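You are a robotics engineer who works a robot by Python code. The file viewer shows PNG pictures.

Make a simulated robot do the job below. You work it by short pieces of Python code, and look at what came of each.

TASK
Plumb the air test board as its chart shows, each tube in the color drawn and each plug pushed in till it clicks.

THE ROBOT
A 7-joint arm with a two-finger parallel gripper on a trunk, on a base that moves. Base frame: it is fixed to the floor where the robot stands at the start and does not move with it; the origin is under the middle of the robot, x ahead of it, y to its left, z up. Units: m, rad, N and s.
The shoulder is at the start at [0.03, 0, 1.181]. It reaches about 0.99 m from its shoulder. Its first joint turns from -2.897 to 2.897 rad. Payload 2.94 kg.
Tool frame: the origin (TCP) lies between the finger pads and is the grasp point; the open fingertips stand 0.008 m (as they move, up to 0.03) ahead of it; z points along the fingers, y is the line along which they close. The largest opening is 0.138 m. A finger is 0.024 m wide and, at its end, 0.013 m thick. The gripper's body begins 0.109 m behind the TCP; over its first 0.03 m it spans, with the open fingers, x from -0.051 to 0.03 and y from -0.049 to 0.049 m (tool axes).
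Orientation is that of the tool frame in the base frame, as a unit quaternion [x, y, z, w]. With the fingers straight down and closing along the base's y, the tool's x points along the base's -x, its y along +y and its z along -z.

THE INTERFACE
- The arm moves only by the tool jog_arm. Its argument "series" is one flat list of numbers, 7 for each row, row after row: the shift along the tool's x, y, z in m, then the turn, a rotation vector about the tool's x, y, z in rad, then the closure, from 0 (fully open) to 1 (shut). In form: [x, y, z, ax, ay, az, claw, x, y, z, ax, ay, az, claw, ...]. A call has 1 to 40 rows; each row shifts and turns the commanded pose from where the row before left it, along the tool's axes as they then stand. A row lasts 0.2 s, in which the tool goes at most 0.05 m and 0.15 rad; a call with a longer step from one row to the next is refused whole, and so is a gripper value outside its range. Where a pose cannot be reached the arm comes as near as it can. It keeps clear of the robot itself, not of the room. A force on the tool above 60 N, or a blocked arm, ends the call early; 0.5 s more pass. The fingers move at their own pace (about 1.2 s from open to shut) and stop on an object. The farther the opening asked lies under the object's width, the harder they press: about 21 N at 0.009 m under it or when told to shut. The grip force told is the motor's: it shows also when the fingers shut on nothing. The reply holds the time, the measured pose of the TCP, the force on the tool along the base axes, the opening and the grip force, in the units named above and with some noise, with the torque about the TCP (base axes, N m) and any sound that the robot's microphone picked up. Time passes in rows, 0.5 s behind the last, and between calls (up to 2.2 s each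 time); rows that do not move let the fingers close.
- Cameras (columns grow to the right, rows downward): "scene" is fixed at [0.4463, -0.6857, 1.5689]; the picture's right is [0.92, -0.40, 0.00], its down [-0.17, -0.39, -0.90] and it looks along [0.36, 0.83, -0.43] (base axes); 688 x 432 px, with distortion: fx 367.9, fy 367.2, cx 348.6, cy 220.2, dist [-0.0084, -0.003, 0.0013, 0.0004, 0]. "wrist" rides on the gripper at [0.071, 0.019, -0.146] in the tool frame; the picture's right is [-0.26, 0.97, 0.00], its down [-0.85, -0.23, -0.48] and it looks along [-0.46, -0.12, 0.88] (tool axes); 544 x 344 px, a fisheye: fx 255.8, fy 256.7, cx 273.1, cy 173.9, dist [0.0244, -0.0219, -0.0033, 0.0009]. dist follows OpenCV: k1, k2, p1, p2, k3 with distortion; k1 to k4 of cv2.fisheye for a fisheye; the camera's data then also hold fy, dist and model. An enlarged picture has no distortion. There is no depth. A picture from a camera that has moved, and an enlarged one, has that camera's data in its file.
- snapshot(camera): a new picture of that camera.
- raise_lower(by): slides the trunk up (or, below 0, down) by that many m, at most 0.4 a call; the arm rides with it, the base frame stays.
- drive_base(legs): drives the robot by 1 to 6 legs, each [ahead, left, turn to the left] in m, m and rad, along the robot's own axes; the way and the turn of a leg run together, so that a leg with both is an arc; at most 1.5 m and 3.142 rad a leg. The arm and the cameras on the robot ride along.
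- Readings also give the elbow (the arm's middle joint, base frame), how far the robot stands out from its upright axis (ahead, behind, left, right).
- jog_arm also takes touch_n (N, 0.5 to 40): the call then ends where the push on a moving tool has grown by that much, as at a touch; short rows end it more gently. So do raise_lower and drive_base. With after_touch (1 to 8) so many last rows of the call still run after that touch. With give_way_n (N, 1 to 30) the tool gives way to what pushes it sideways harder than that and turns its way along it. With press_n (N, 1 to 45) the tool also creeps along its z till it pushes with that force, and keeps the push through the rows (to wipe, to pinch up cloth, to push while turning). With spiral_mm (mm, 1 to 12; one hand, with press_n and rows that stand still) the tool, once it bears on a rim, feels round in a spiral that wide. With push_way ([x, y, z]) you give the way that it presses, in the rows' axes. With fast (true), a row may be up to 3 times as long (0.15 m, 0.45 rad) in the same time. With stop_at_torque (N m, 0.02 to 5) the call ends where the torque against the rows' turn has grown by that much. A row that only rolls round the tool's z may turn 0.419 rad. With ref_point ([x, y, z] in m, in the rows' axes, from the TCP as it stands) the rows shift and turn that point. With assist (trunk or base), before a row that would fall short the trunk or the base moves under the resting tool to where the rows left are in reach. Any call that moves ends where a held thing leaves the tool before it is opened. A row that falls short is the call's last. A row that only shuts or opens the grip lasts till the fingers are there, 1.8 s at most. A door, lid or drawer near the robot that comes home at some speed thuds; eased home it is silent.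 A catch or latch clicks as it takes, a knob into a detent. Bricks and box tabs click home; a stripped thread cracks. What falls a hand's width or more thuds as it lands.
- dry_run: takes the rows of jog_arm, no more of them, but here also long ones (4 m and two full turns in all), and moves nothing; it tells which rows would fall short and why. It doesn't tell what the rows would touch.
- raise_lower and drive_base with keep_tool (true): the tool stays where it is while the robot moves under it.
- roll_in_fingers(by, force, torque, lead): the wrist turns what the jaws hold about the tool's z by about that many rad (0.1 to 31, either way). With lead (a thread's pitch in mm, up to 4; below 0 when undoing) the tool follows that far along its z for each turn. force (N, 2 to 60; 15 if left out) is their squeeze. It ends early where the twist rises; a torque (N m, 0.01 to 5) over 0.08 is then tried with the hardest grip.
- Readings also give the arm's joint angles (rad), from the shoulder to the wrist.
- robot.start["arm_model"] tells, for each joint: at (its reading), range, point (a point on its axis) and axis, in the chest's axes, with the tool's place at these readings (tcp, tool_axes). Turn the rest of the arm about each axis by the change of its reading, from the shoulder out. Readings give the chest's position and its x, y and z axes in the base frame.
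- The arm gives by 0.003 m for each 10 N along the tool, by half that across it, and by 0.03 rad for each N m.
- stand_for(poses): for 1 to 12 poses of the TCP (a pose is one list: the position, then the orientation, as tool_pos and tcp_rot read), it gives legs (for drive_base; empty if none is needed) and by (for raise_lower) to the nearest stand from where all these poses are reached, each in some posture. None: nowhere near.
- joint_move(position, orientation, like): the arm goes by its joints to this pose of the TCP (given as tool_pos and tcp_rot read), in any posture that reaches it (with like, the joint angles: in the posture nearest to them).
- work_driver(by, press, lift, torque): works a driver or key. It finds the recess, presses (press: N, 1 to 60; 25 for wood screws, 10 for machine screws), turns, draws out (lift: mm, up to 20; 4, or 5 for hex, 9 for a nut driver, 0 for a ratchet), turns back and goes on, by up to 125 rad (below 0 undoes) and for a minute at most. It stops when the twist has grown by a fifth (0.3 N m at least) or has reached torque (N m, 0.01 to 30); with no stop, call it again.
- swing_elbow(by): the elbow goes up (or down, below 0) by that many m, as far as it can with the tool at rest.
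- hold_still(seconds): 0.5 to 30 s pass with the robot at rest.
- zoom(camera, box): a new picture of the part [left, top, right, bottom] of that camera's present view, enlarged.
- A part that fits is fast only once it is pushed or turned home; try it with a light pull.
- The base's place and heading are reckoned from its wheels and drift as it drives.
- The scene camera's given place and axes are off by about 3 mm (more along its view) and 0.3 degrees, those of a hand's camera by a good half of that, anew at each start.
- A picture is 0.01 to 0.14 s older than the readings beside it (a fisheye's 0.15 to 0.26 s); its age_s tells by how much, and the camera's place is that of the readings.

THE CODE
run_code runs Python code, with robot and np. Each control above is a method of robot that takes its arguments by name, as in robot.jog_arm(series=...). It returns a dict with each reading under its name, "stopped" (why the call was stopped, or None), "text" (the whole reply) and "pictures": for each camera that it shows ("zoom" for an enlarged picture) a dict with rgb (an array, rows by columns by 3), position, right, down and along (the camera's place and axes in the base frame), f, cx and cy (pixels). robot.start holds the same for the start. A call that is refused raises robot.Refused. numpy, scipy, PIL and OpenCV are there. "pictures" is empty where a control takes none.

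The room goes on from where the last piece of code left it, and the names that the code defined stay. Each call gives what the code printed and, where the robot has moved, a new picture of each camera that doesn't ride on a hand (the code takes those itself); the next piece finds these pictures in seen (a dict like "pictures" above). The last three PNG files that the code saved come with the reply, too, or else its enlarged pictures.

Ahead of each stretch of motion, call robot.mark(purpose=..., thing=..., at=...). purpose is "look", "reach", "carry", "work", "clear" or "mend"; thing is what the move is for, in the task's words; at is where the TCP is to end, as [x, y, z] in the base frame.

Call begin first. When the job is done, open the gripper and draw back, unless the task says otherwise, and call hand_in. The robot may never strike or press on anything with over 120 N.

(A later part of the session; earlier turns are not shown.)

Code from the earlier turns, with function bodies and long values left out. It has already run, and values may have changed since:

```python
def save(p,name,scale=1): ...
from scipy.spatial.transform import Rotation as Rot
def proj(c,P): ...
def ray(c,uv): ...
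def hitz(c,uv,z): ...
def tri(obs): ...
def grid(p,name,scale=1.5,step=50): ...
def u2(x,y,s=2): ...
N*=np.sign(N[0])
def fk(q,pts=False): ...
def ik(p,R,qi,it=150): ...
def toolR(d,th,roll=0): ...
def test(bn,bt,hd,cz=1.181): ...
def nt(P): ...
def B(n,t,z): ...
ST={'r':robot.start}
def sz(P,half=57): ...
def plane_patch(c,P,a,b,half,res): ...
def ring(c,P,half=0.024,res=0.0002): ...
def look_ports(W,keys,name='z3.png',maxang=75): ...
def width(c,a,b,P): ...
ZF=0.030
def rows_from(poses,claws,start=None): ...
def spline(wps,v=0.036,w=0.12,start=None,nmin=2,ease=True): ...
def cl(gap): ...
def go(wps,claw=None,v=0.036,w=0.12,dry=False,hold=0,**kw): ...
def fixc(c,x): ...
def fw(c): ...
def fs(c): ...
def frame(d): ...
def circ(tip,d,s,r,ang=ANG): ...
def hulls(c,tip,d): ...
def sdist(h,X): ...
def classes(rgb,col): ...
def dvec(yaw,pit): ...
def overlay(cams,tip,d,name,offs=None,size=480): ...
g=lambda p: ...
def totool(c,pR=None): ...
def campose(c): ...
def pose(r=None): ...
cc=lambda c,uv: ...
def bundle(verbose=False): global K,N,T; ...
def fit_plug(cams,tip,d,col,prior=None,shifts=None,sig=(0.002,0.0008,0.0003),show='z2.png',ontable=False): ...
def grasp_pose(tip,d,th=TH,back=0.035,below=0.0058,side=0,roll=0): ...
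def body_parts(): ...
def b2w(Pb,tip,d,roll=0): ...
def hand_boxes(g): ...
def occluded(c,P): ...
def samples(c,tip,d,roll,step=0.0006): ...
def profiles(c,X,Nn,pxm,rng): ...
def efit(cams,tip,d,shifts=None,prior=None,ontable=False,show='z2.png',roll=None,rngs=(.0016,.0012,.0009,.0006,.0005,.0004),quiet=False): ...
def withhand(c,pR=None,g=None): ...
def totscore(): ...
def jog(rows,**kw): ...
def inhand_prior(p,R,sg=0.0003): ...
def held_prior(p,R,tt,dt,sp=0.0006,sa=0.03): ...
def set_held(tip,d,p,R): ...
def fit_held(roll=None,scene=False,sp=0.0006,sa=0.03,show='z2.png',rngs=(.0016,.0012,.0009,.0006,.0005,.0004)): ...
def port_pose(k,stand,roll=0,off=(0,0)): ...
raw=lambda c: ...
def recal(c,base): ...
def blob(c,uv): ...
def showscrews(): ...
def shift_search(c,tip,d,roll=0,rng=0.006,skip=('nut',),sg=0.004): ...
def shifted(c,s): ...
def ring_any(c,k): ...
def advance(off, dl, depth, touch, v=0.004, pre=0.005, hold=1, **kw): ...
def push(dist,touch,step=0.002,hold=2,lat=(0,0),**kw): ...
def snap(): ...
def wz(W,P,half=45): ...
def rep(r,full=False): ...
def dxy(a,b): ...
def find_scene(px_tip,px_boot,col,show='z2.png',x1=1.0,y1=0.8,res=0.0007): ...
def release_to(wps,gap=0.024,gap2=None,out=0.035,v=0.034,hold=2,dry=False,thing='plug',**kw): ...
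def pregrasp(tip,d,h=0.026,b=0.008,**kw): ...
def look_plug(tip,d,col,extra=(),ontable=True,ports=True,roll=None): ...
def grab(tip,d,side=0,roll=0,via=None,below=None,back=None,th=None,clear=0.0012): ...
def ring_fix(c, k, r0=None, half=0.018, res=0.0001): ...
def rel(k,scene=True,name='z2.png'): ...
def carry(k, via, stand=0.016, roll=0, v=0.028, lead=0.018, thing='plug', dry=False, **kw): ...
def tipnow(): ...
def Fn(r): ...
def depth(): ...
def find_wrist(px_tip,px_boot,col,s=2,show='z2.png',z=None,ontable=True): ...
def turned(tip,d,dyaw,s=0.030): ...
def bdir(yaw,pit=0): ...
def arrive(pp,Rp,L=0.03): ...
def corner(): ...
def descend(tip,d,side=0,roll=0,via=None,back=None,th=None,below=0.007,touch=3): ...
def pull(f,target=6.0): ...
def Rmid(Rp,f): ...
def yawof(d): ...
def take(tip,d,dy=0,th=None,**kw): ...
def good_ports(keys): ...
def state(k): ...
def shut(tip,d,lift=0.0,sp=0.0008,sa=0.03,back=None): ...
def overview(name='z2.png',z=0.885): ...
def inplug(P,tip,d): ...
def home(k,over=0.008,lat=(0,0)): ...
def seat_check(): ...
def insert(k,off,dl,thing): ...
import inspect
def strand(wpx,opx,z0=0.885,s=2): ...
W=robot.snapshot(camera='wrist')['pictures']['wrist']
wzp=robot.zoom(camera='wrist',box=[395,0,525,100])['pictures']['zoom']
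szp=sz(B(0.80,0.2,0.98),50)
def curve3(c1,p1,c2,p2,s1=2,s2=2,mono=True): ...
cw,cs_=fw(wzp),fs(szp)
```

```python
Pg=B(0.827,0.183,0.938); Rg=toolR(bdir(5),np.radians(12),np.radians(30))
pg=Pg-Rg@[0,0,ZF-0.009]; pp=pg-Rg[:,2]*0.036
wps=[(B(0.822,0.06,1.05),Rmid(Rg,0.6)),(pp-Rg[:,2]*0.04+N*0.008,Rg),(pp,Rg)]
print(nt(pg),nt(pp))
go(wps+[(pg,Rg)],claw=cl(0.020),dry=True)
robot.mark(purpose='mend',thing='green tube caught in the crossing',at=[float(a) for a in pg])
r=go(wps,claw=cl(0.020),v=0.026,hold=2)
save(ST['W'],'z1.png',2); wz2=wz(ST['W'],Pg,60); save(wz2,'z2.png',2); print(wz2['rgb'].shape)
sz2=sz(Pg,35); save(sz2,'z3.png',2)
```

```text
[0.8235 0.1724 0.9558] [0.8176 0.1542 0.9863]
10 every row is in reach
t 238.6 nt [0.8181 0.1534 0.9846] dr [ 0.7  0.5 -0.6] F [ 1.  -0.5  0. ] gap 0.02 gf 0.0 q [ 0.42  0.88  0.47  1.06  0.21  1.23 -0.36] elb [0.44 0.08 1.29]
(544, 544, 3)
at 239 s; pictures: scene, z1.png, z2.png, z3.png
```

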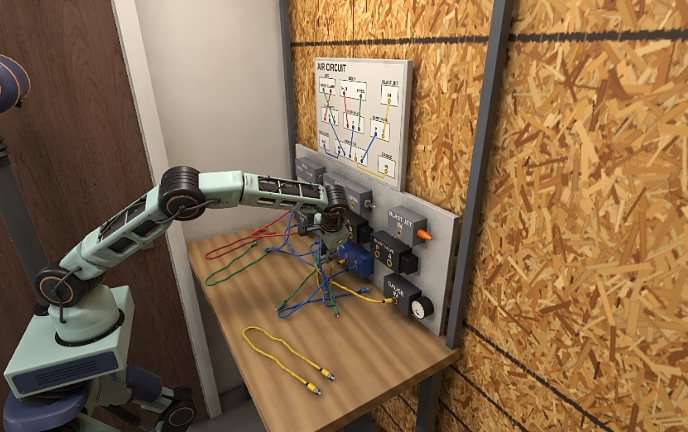

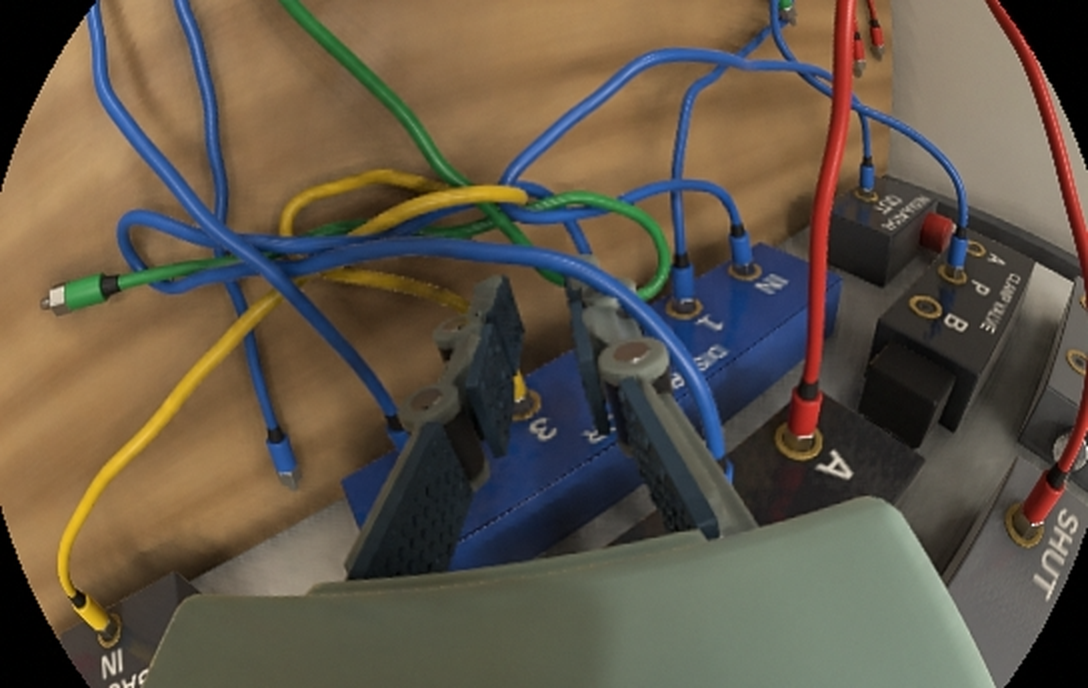

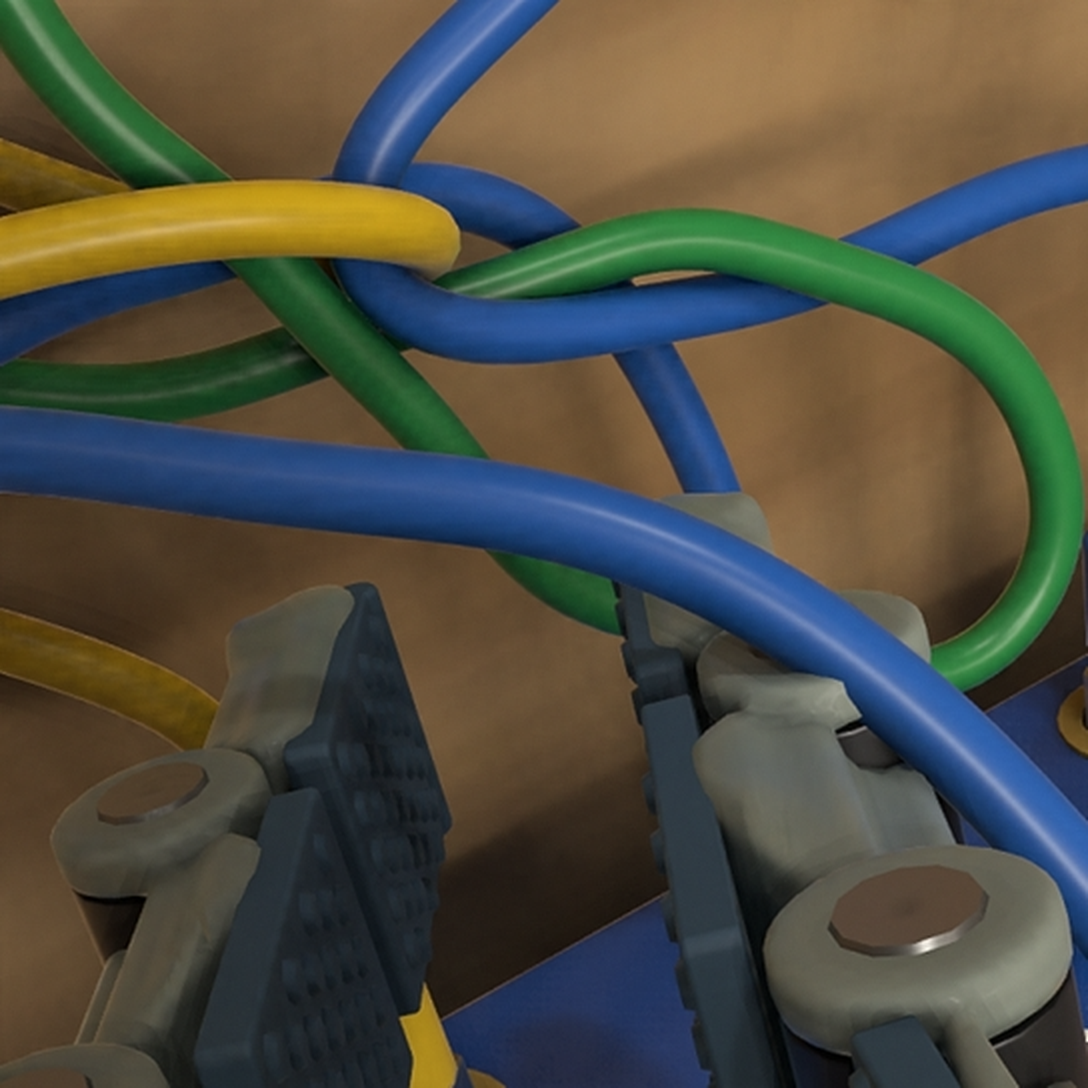

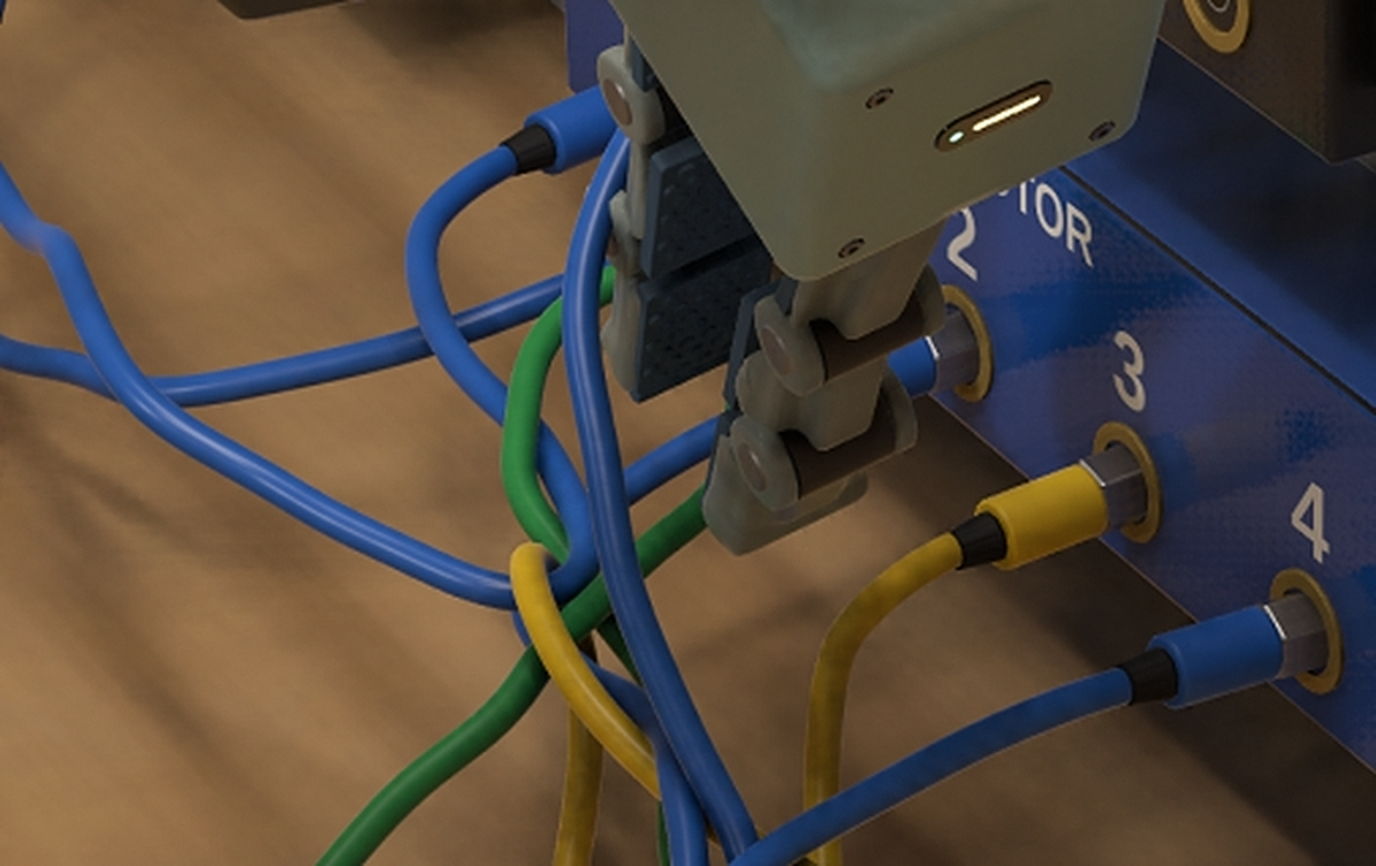

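```python
cw2=fw(wz2)
p1=[(40,50),(130,150),(270,275),(350,355),(430,425),(520,560),(590,603),(960,665),(1030,600),(1058,500),(1020,380),(930,295),(800,255),(690,235),(560,262)]
print('vs scene'); G=curve3(cw2,p1,cs_,[(590,866),(640,820),(700,775),(730,738),(790,680),(850,622),(875,550),(875,500),(845,470),(800,468),(745,500),(715,550),(712,610),(735,662)])
print('vs wrist'); G2=curve3(cw2,p1,cw,[(262,600),(280,680),(308,765),(322,850),(340,878),(380,898),(425,918),(475,903),(520,860),(535,800),(505,760),(450,737),(400,742),(360,750)])
p,R=pose()
for a,b in zip(G,G2): print(((B(*a)-p)@R*1000).round(0),((B(*b)-p)@R*1000).round(0))
print('M2'); M=curve3(cw2,[(420,185),(500,205),(545,235),(640,360),(712,480)],cs_,[(712,715),(735,665),(780,625),(840,590),(895,562)])
for a in M: print(((B(*a)-p)@R*1000).round(0))
print('A'); M=curve3(cw2,[(365,290),(440,330),(560,325),(700,305),(900,235),(1050,185)],cs_,[(735,690),(755,665),(745,620),(700,570),(660,525),(642,465),(660,425)])
for a in M: print(((B(*a)-p)@R*1000).round(0))
```

```text
vs scene
(40, 50) [0.768 0.153 0.929] 0.3
(130, 150) [0.777 0.157 0.931] 0.1
(270, 275) [0.791 0.166 0.933] 0.4
(350, 355) [0.801 0.171 0.933] 0.3
(430, 425) [0.81  0.177 0.933] 0.3
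(520, 560) [0.825 0.18  0.939] 0.1
(590, 603) [0.832 0.186 0.94 ] 0.3
(960, 665) [0.847 0.217 0.958] 0.7
(1030, 600) [0.853 0.236 0.947] 0.0
(1058, 500) [0.844 0.242 0.946] 0.2
(1020, 380) [0.83  0.242 0.942] 0.0
(930, 295) [0.819 0.235 0.936] 0.1
(800, 255) [0.812 0.223 0.93 ] 0.1
(690, 235) [0.801 0.205 0.938] 1.7
(560, 262) [0.799 0.192 0.937] 0.8
vs wrist
(40, 50) [0.767 0.152 0.932] 0.2
(130, 150) [0.776 0.156 0.935] 0.3
(270, 275) [0.79  0.164 0.936] 0.4
(350, 355) [0.799 0.169 0.937] 0.4
(430, 425) [0.811 0.177 0.933] 0.2
(520, 560) [0.823 0.179 0.941] 0.2
(590, 603) [0.831 0.185 0.942] 0.1
(960, 665) [0.852 0.222 0.952] 0.0
(1030, 600) [0.845 0.228 0.957] 0.0
(1058, 500) [0.839 0.236 0.953] 0.2
(1020, 380) [0.826 0.236 0.949] 0.3
(930, 295) [0.821 0.237 0.934] 0.1
(800, 255) [0.812 0.224 0.93 ] 0.3
(690, 235) [0.812 0.22  0.915] 0.1
(560, 262) [0.811 0.207 0.91 ] 0.0
[ 59. -25.  39.] [ 59. -24.  36.]
[ 50. -21.  41.] [ 50. -20.  37.]
[ 36. -14.  46.] [ 37. -13.  43.]
[27. -9. 50.] [28. -9. 46.]
[17. -5. 54.] [17. -5. 55.]
[ 2.  0. 53.] [ 3.  0. 50.]
[-5.  5. 56.] [-4.  5. 54.]
[-22.  40.  59.] [-26.  41.  68.]
[-26.  51.  79.] [-20.  49.  65.]
[-16.  56.  82.] [-12.  54.  72.]
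[-2. 54. 83.] [ 1. 53. 73.]
[ 9. 46. 83.] [ 9. 47. 85.]
[17. 34. 80.] [17. 34. 81.]
[26. 23. 62.] [20. 23. 91.]
[28. 11. 57.] [21.  9. 89.]
M2
(420, 185) [0.792 0.186 0.923] 0.0
(500, 205) [0.799 0.196 0.919] 0.1
(545, 235) [0.803 0.2   0.921] 0.0
(640, 360) [0.817 0.204 0.927] 0.1
(712, 480) [0.833 0.21  0.928] 0.0
[37. -0. 64.]
[31.  6. 74.]
[27.  9. 75.]
[13. 15. 74.]
[-3. 20. 79.]
A
(365, 290) [0.793 0.171 0.94 ] 0.0
(440, 330) [0.8   0.178 0.938] 0.1
(560, 325) [0.807 0.193 0.933] 0.0
(700, 305) [0.808 0.206 0.938] 0.0
(900, 235) [0.813 0.234 0.934] 0.0
(1050, 185) [0.817 0.258 0.93 ] 0.1
[33. -5. 43.]
[27. -1. 49.]
[21.  9. 62.]
[19. 23. 64.]
[16. 44. 82.]
[13. 63. 98.]
at 239 s; pictures: none, as the robot has not moved
```

```python
p,R=pose(); R2=R@Rot.from_rotvec([0,0,np.radians(-9)]).as_matrix()
pg=p+R@[0.0025,0.001,0.031]
r=go([(p+R@[0.0025,0.001,0.012],R2),(pg,R2)],v=0.006,touch_n=4)
r=jog([[0,0,0,0,0,0,1.0]])
save(wz(ST['W'],Pg,60),'z2.png',1.5); save(sz(Pg,35),'z3.png',1.5)
```

```text
t 240.5 nt [0.8204 0.1707 0.9582] dr [-1.7  0.3  1.7] F [ 0.7 -1.3 -0.3] gap 0.02 gf 0.0 q [ 0.42  0.91  0.5   1.11  0.18  1.16 -0.5 ] elb [0.44 0.08 1.28]
t 241.3 nt [0.8209 0.1698 0.9591] dr [-0.7 -0.1  2.9] F [-0.2 -0.9 -0.1] gap 0.0057 gf 20.6 q [ 0.42  0.91  0.5   1.11  0.18  1.16 -0.5 ] elb [0.44 0.08 1.28]
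at 241 s; pictures: scene, z2.png, z3.png
```

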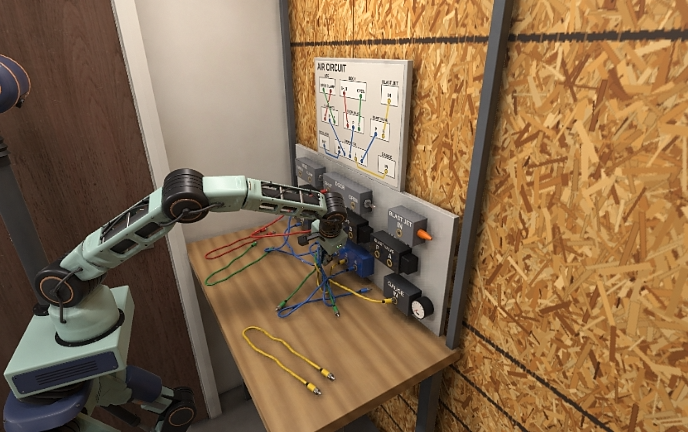

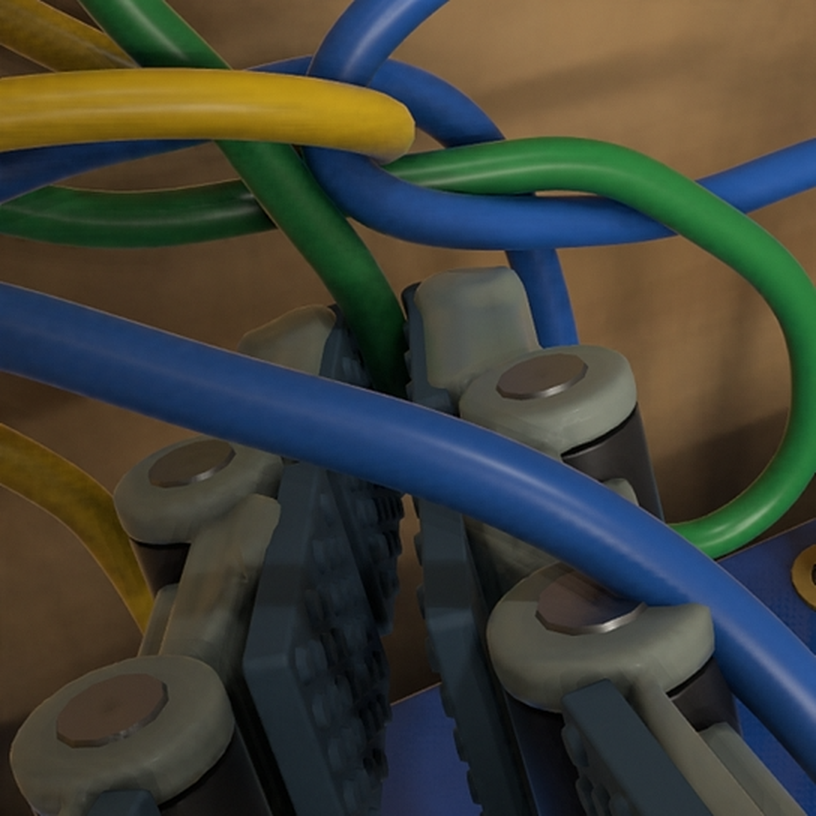

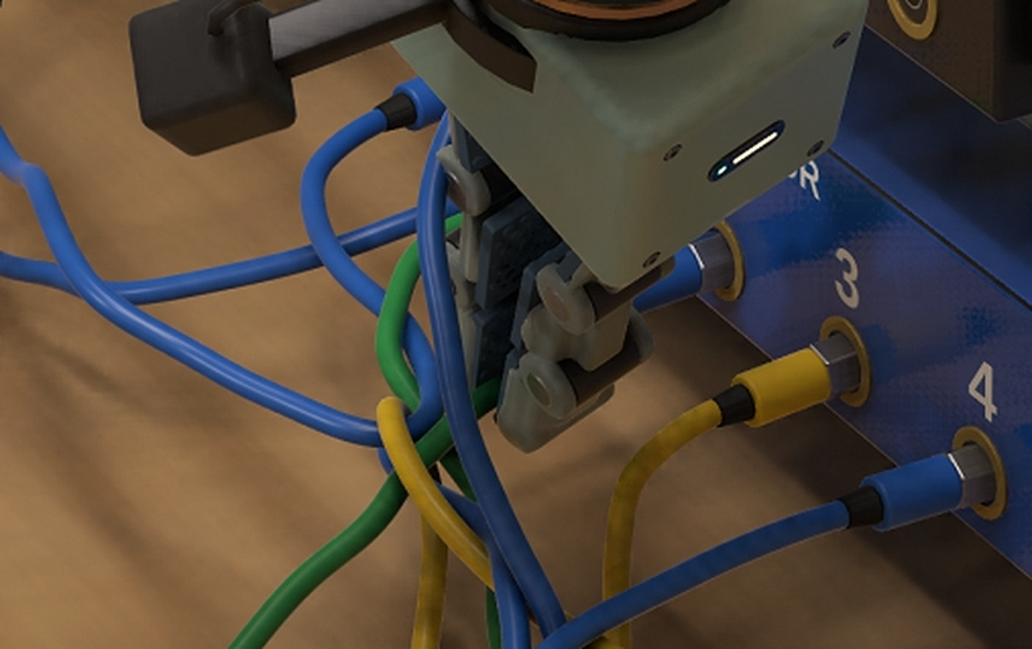

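```python
GL=np.array([0,0,0.022])
def gp(n,t,z,yaw,th,roll=0):
    R=toolR(bdir(yaw),np.radians(th),np.radians(roll)); return (B(n,t,z)-R@GL,R)
p,R=pose(); print(nt(p+R@GL))
w1=[gp(0.828,0.15,0.965,8,14,28),gp(0.828,0.105,1.01,5,22,20),gp(0.822,0.085,1.11,0,45,8)]
w2=[gp(0.81,0.09,1.25,0,65,0),gp(0.80,0.09,1.40,0,75,0)]
go(w1+w2,dry=True)
robot.mark(purpose='mend',thing='green tube caught in the crossing',at=[float(a) for a in w2[-1][0]])
r=go(w1,v=0.012,touch_n=10)
p,R=pose(); print(nt(p+R@GL))
save(ST['W'],'z1.png',2); save(sz(B(0.78,0.12,0.98),80),'z2.png',2)
```

```text
[0.8245 0.1809 0.9405]
17 every row is in reach
t 249.8 nt [0.8057 0.0855 1.1229] dr [-0.3  0.5  0.1] F [-0.9  2.7 -4. ] gap 0.0057 gf 21.0 q [ 0.67  0.32  0.56  1.68  0.38  0.5  -0.56] elb [0.29 0.14 1.41]
[0.8211 0.0877 1.1074]
at 250 s; pictures: scene, z1.png, z2.png
```

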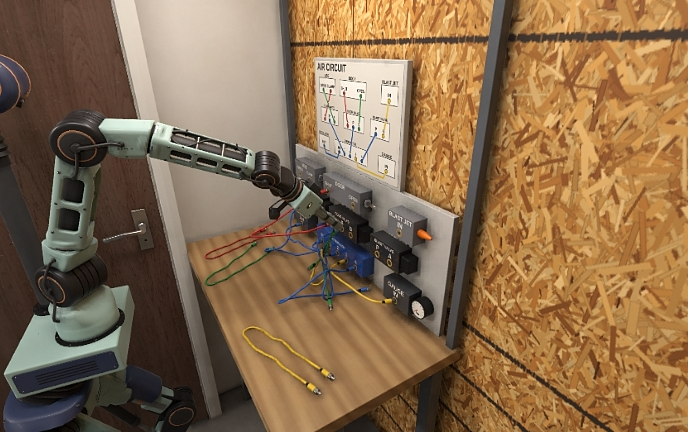

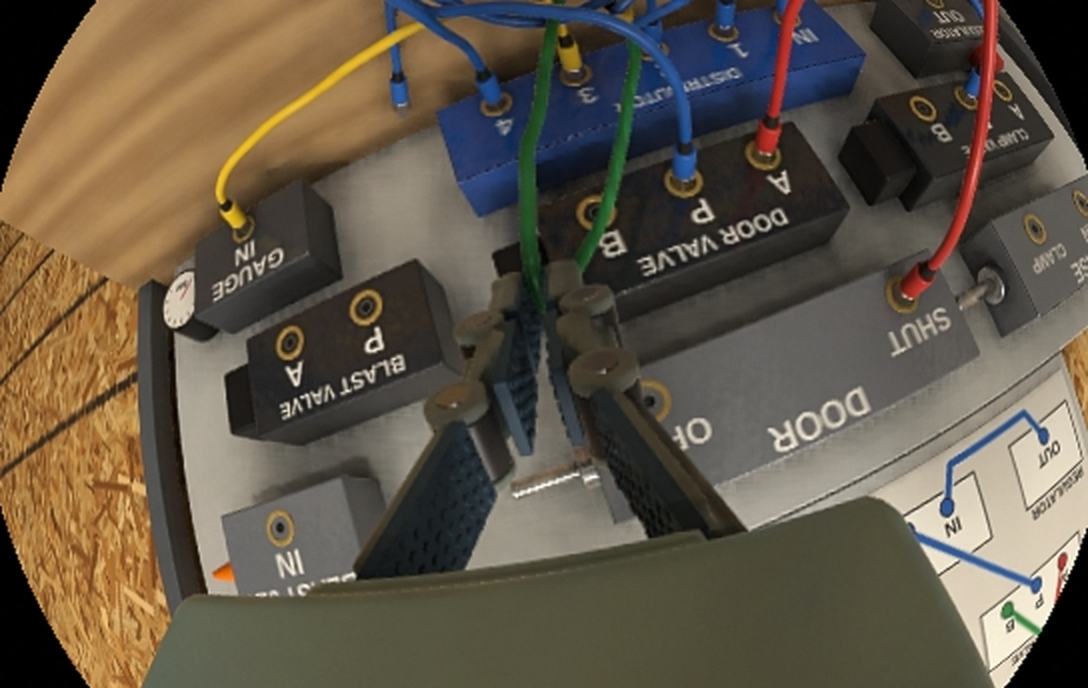

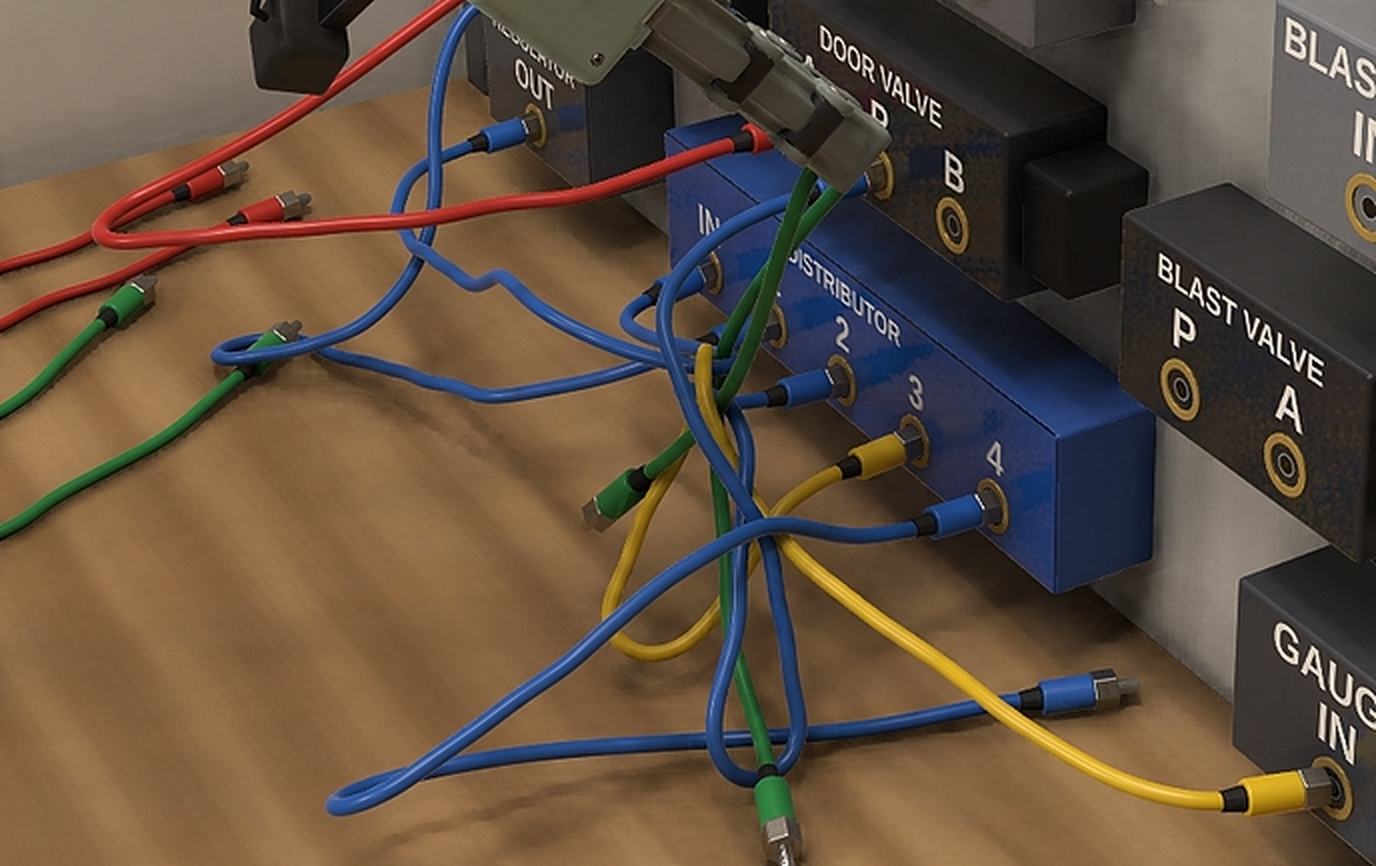

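```python
w2=[gp(0.82,0.115,1.18,0,55,3),gp(0.82,0.135,1.27,0,65,0)]
go(w2,dry=True)
r=go(w2,v=0.012,touch_n=7)
p,R=pose(); print(nt(p+R@GL))
save(sz(B(0.80,0.12,1.05),90),'z2.png',2); save(sz(B(0.79,0.15,0.98),40),'z3.png',1.5)
```

```text
7 every row is in reach
t 257.3 nt [0.7977 0.1331 1.2816] dr [ 0.2 -0.4 -1.2] F [-0.1 -0.3 -1.7] gap 0.0051 gf 20.5 q [ 0.79  0.01  0.7   1.79  0.77  0.3  -0.86] elb [0.21 0.22 1.44]
[0.8177 0.133  1.2723]
at 260 s; pictures: scene, z2.png, z3.png
```

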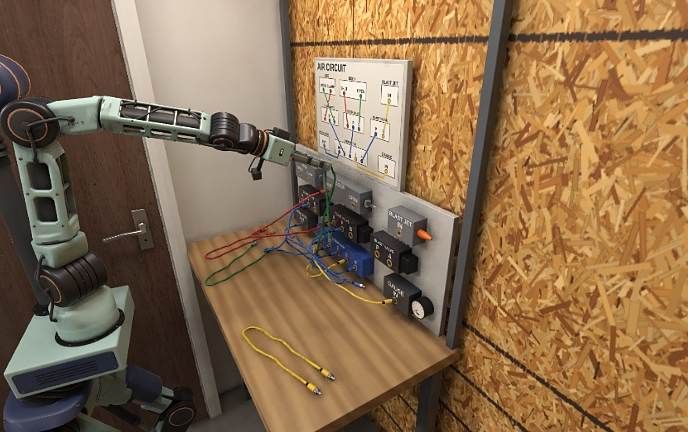

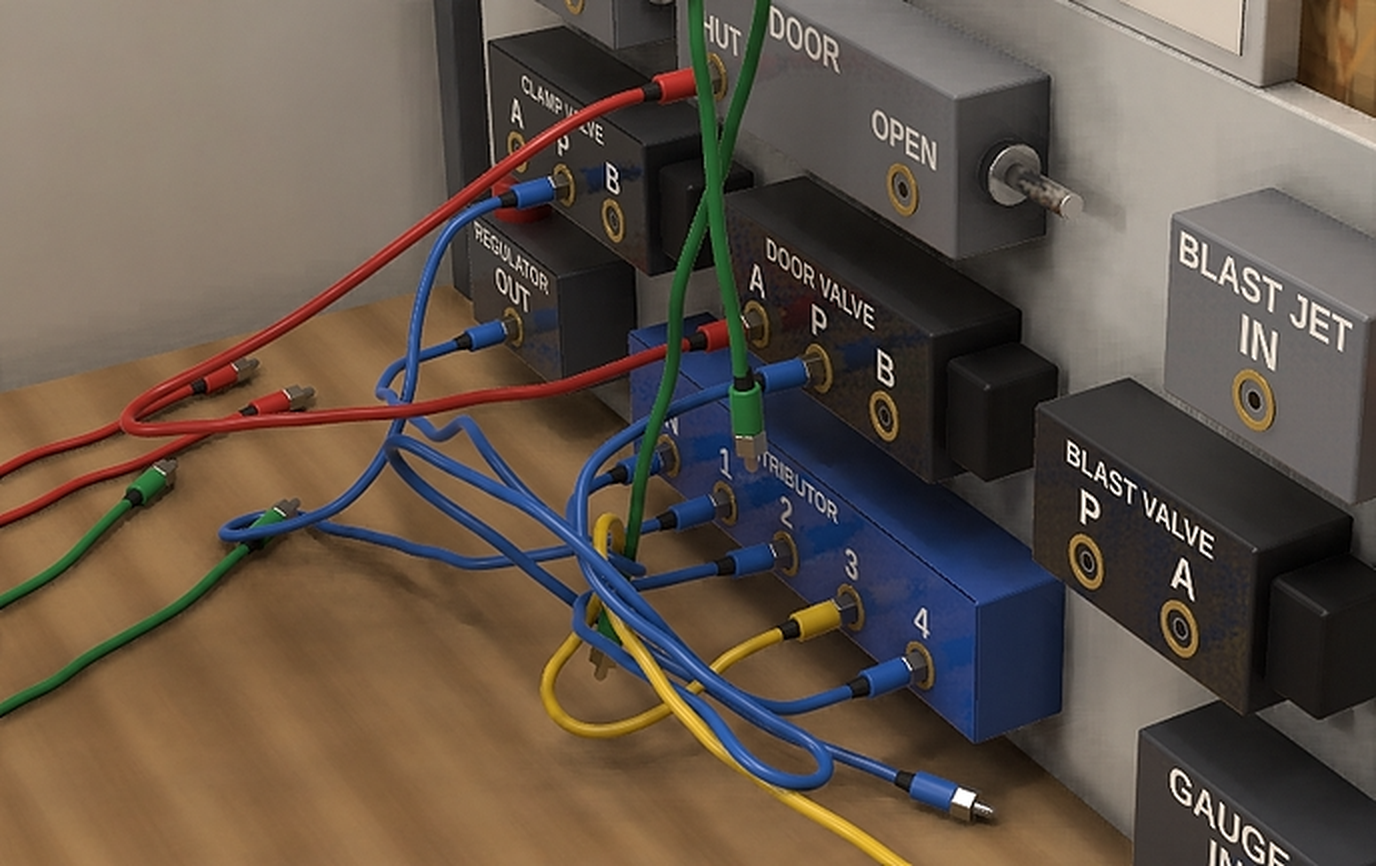

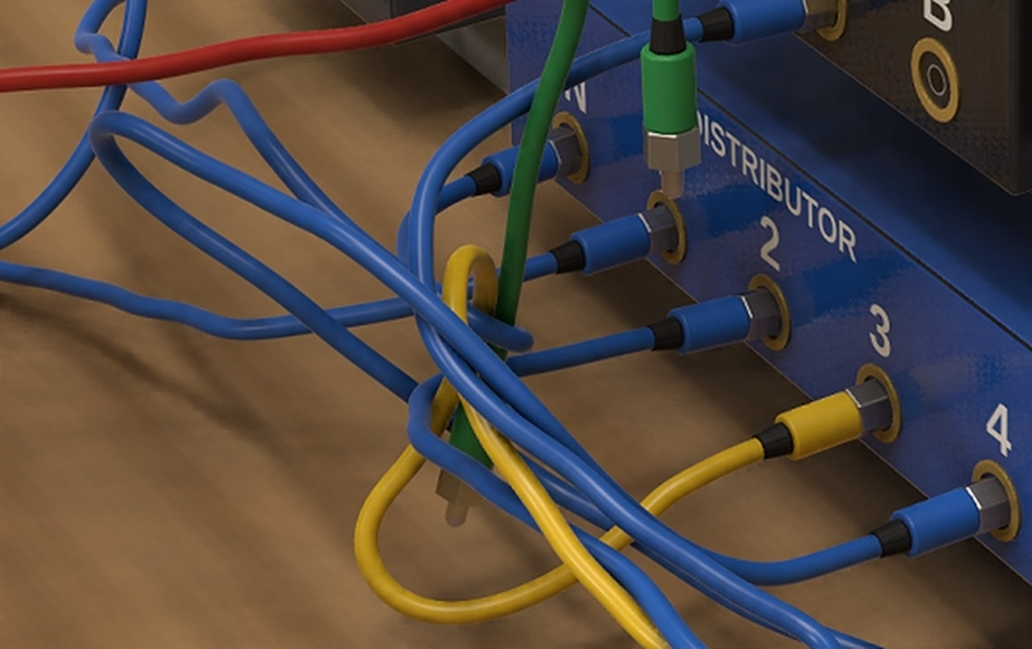

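```python
w3=[gp(0.815,0.135,1.33,0,63,0),gp(0.805,0.13,1.385,0,62,0)]
go(w3,dry=True)
r=go(w3,v=0.012,touch_n=9)
p,R=pose(); print(nt(p+R@GL))
save(sz(B(0.80,0.12,1.12),110),'z2.png',2); overview('z3.png')
```

```text
6 every row is in reach
t 264.8 nt [0.7864 0.1304 1.3943] dr [-0.9  1.1 -1.3] F [ 0.6 -0.6  0.2] gap 0.0051 gf 20.3 q [ 0.76  0.02  0.66  1.42  0.35  0.67 -0.41] elb [0.21 0.21 1.44]
[0.8059 0.1305 1.384 ]
at 266 s; pictures: scene, z2.png, z3.png
```

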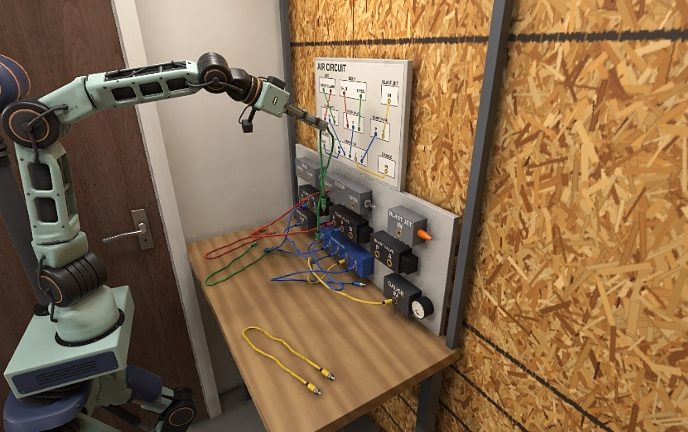

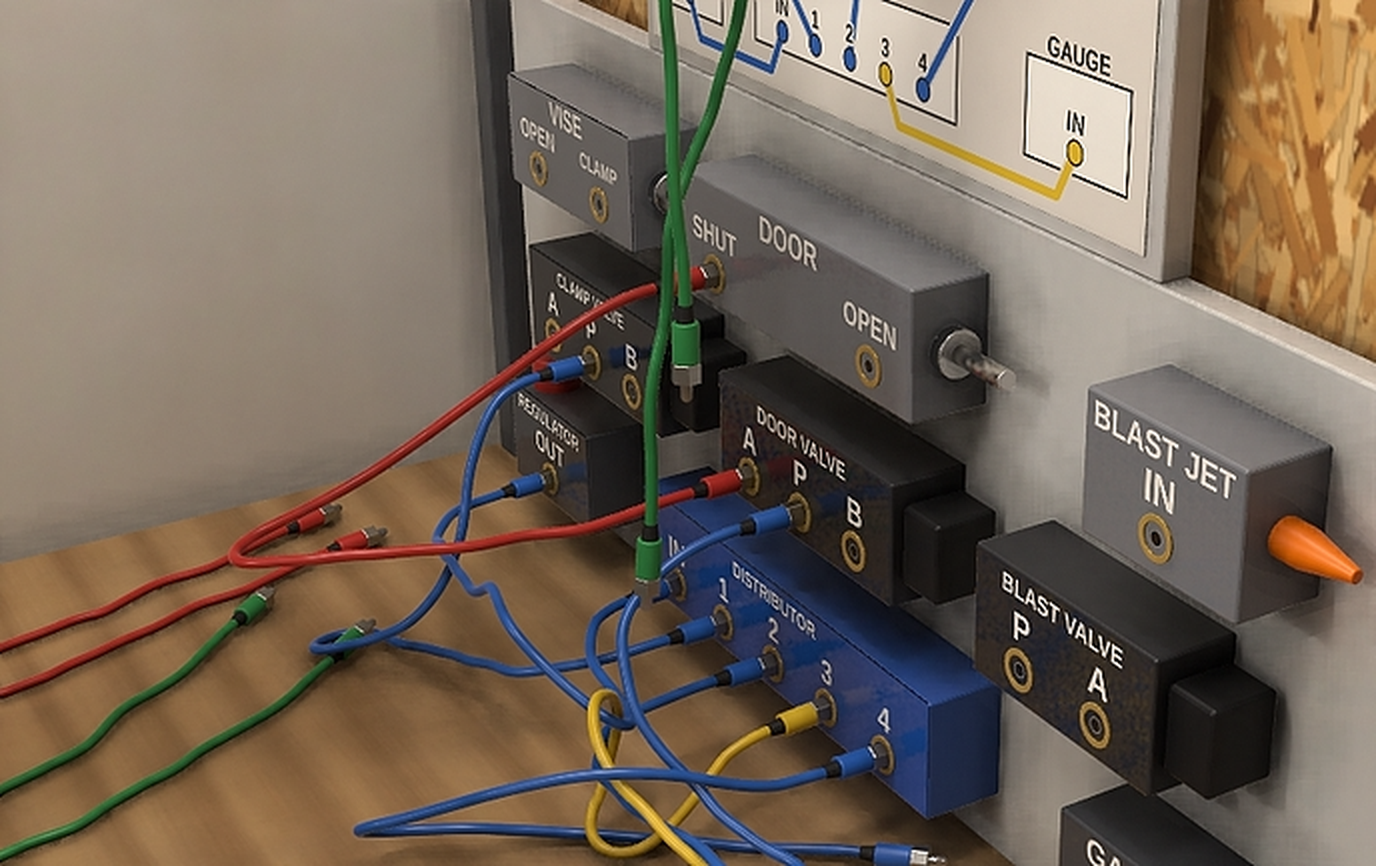

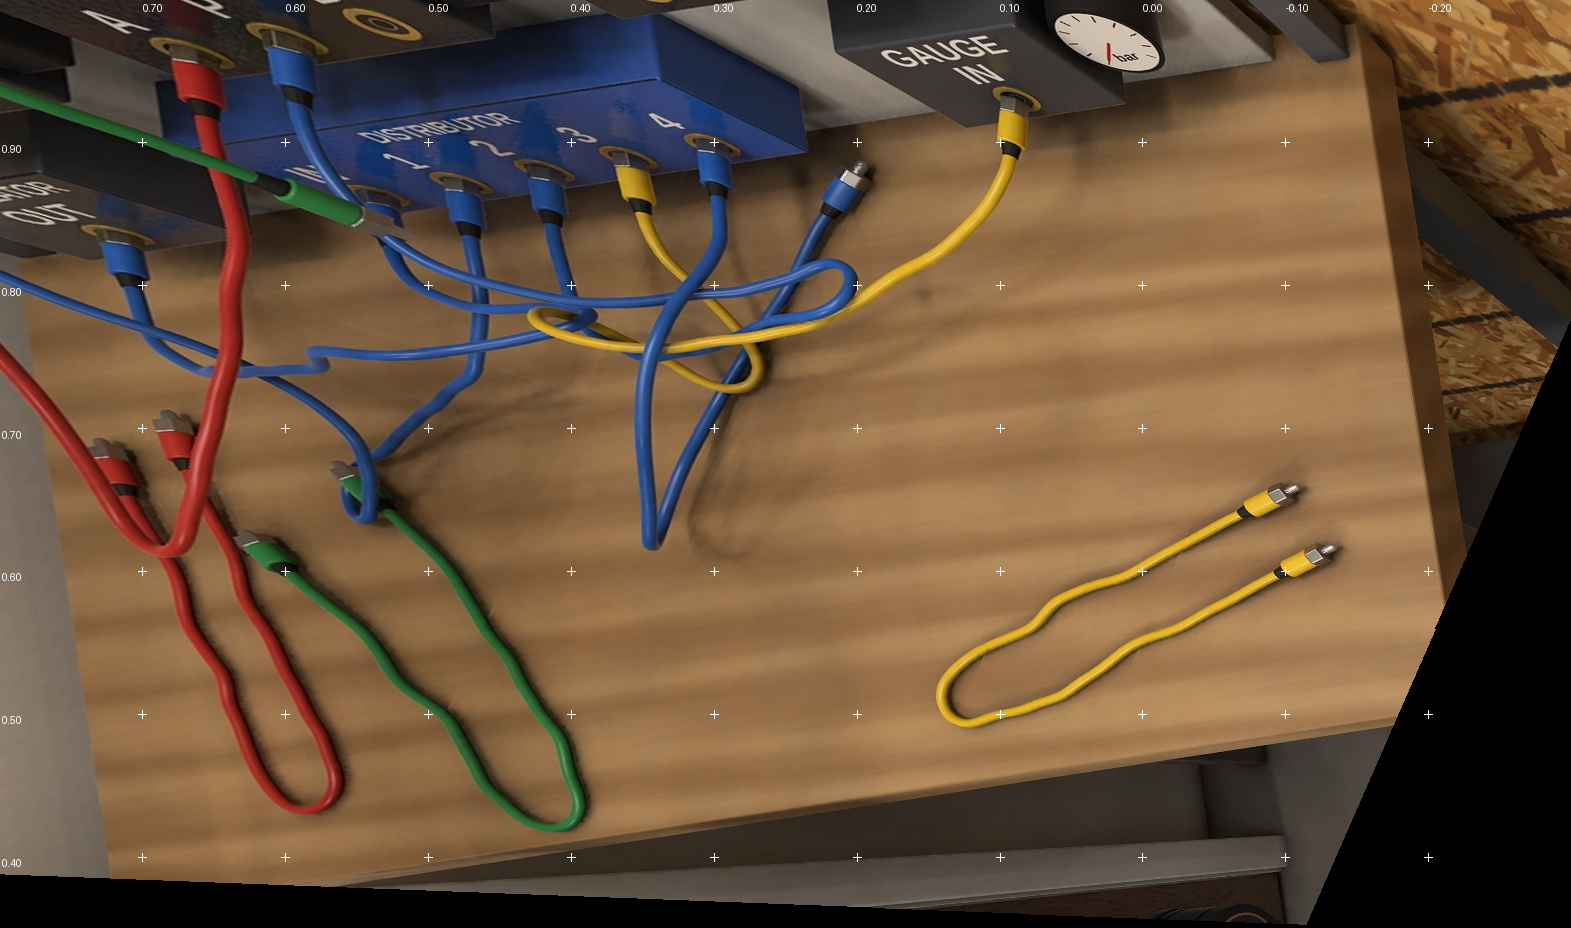

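```python
w4=[gp(0.70,0.07,1.37,30,62,0),gp(0.615,0.03,1.28,65,62,0),gp(0.585,0.075,1.19,88,52,0),gp(0.555,0.19,1.07,98,32,0),gp(0.535,0.295,0.955,100,10,0),gp(0.53,0.33,0.897,100,3,0)]
go(w4,v=0.028,dry=True)
ps=spline(w4,v=0.028); dr=robot.dry_run(series=rows_from(ps,[1.0]*len(ps)))['text']
if 'every row is in reach' in dr:
    robot.mark(purpose='mend',thing='green tube, laid down free',at=[float(a) for a in w4[-1][0]])
    r=go(w4,v=0.028,hold=1)
    overview('z2.png'); save(ST['W'],'z1.png',2)
```

```text
30 every row is in reach
t 272.7 nt [0.5309 0.3302 0.9205] dr [-1.4 -1.2 -1.4] F [1.3 0.1 1.5] gap 0.0056 gf 20.9 q [ 0.27  0.26  0.73  2.2  -0.18  0.74 -1.31] elb [0.3  0.2  1.42]
at 274 s; pictures: scene, z2.png, z1.png
```

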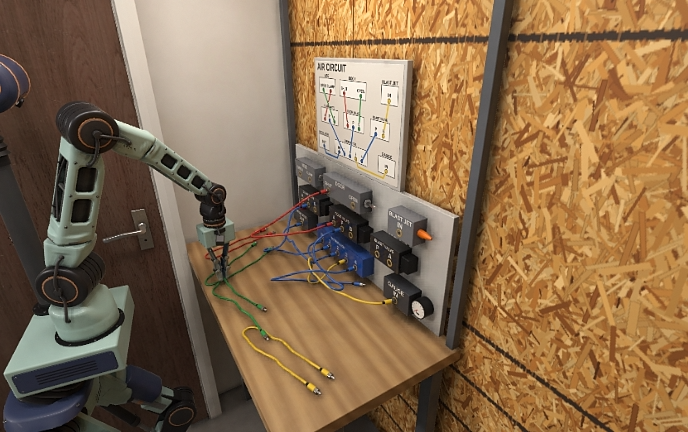

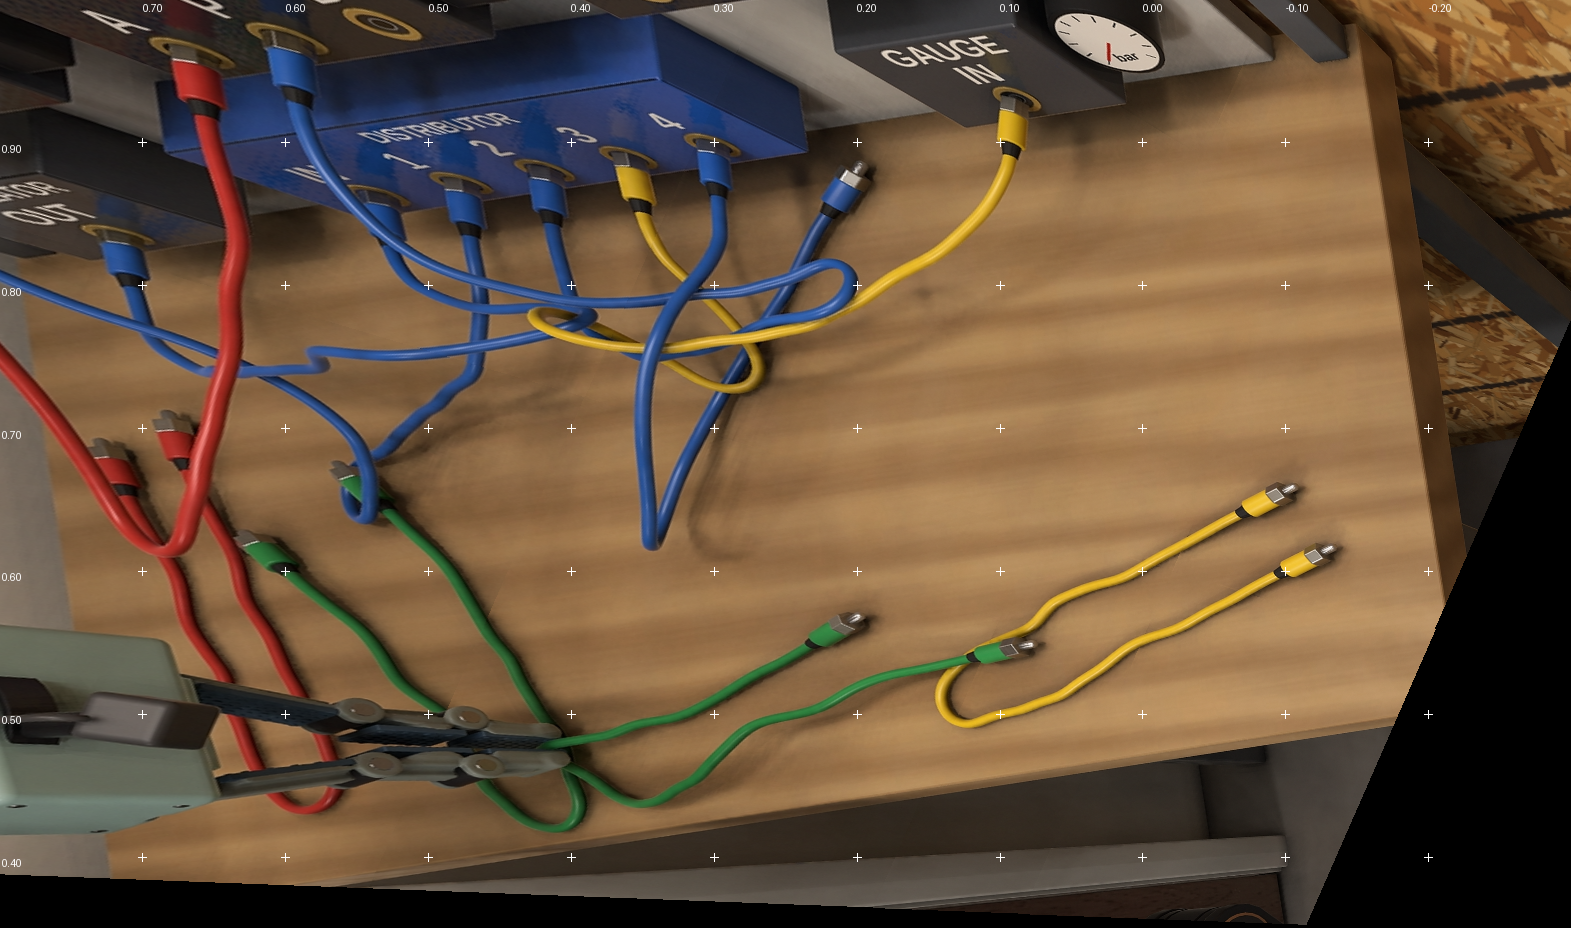

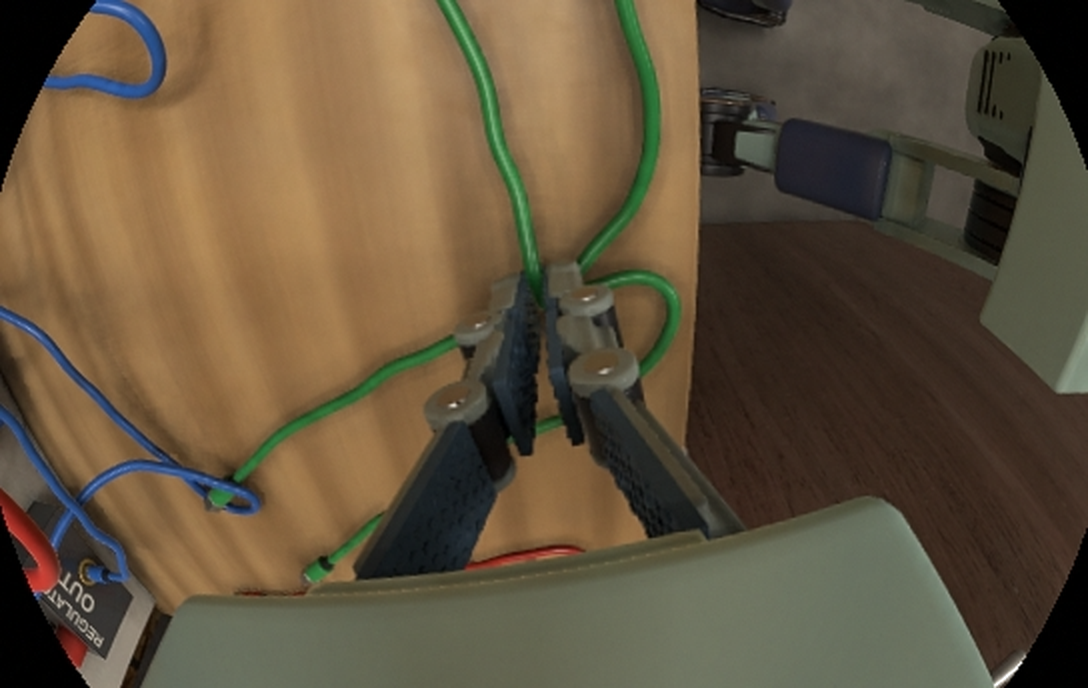

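```python
wzp=robot.zoom(camera='wrist',box=[0,0,110,90])['pictures']['zoom']; save(wzp,'z1.png',2)
szp=sz(B(0.75,0.13,0.91),55); save(szp,'z2.png',2)
```

```text
at 274 s; pictures: z1.png, z2.png
```

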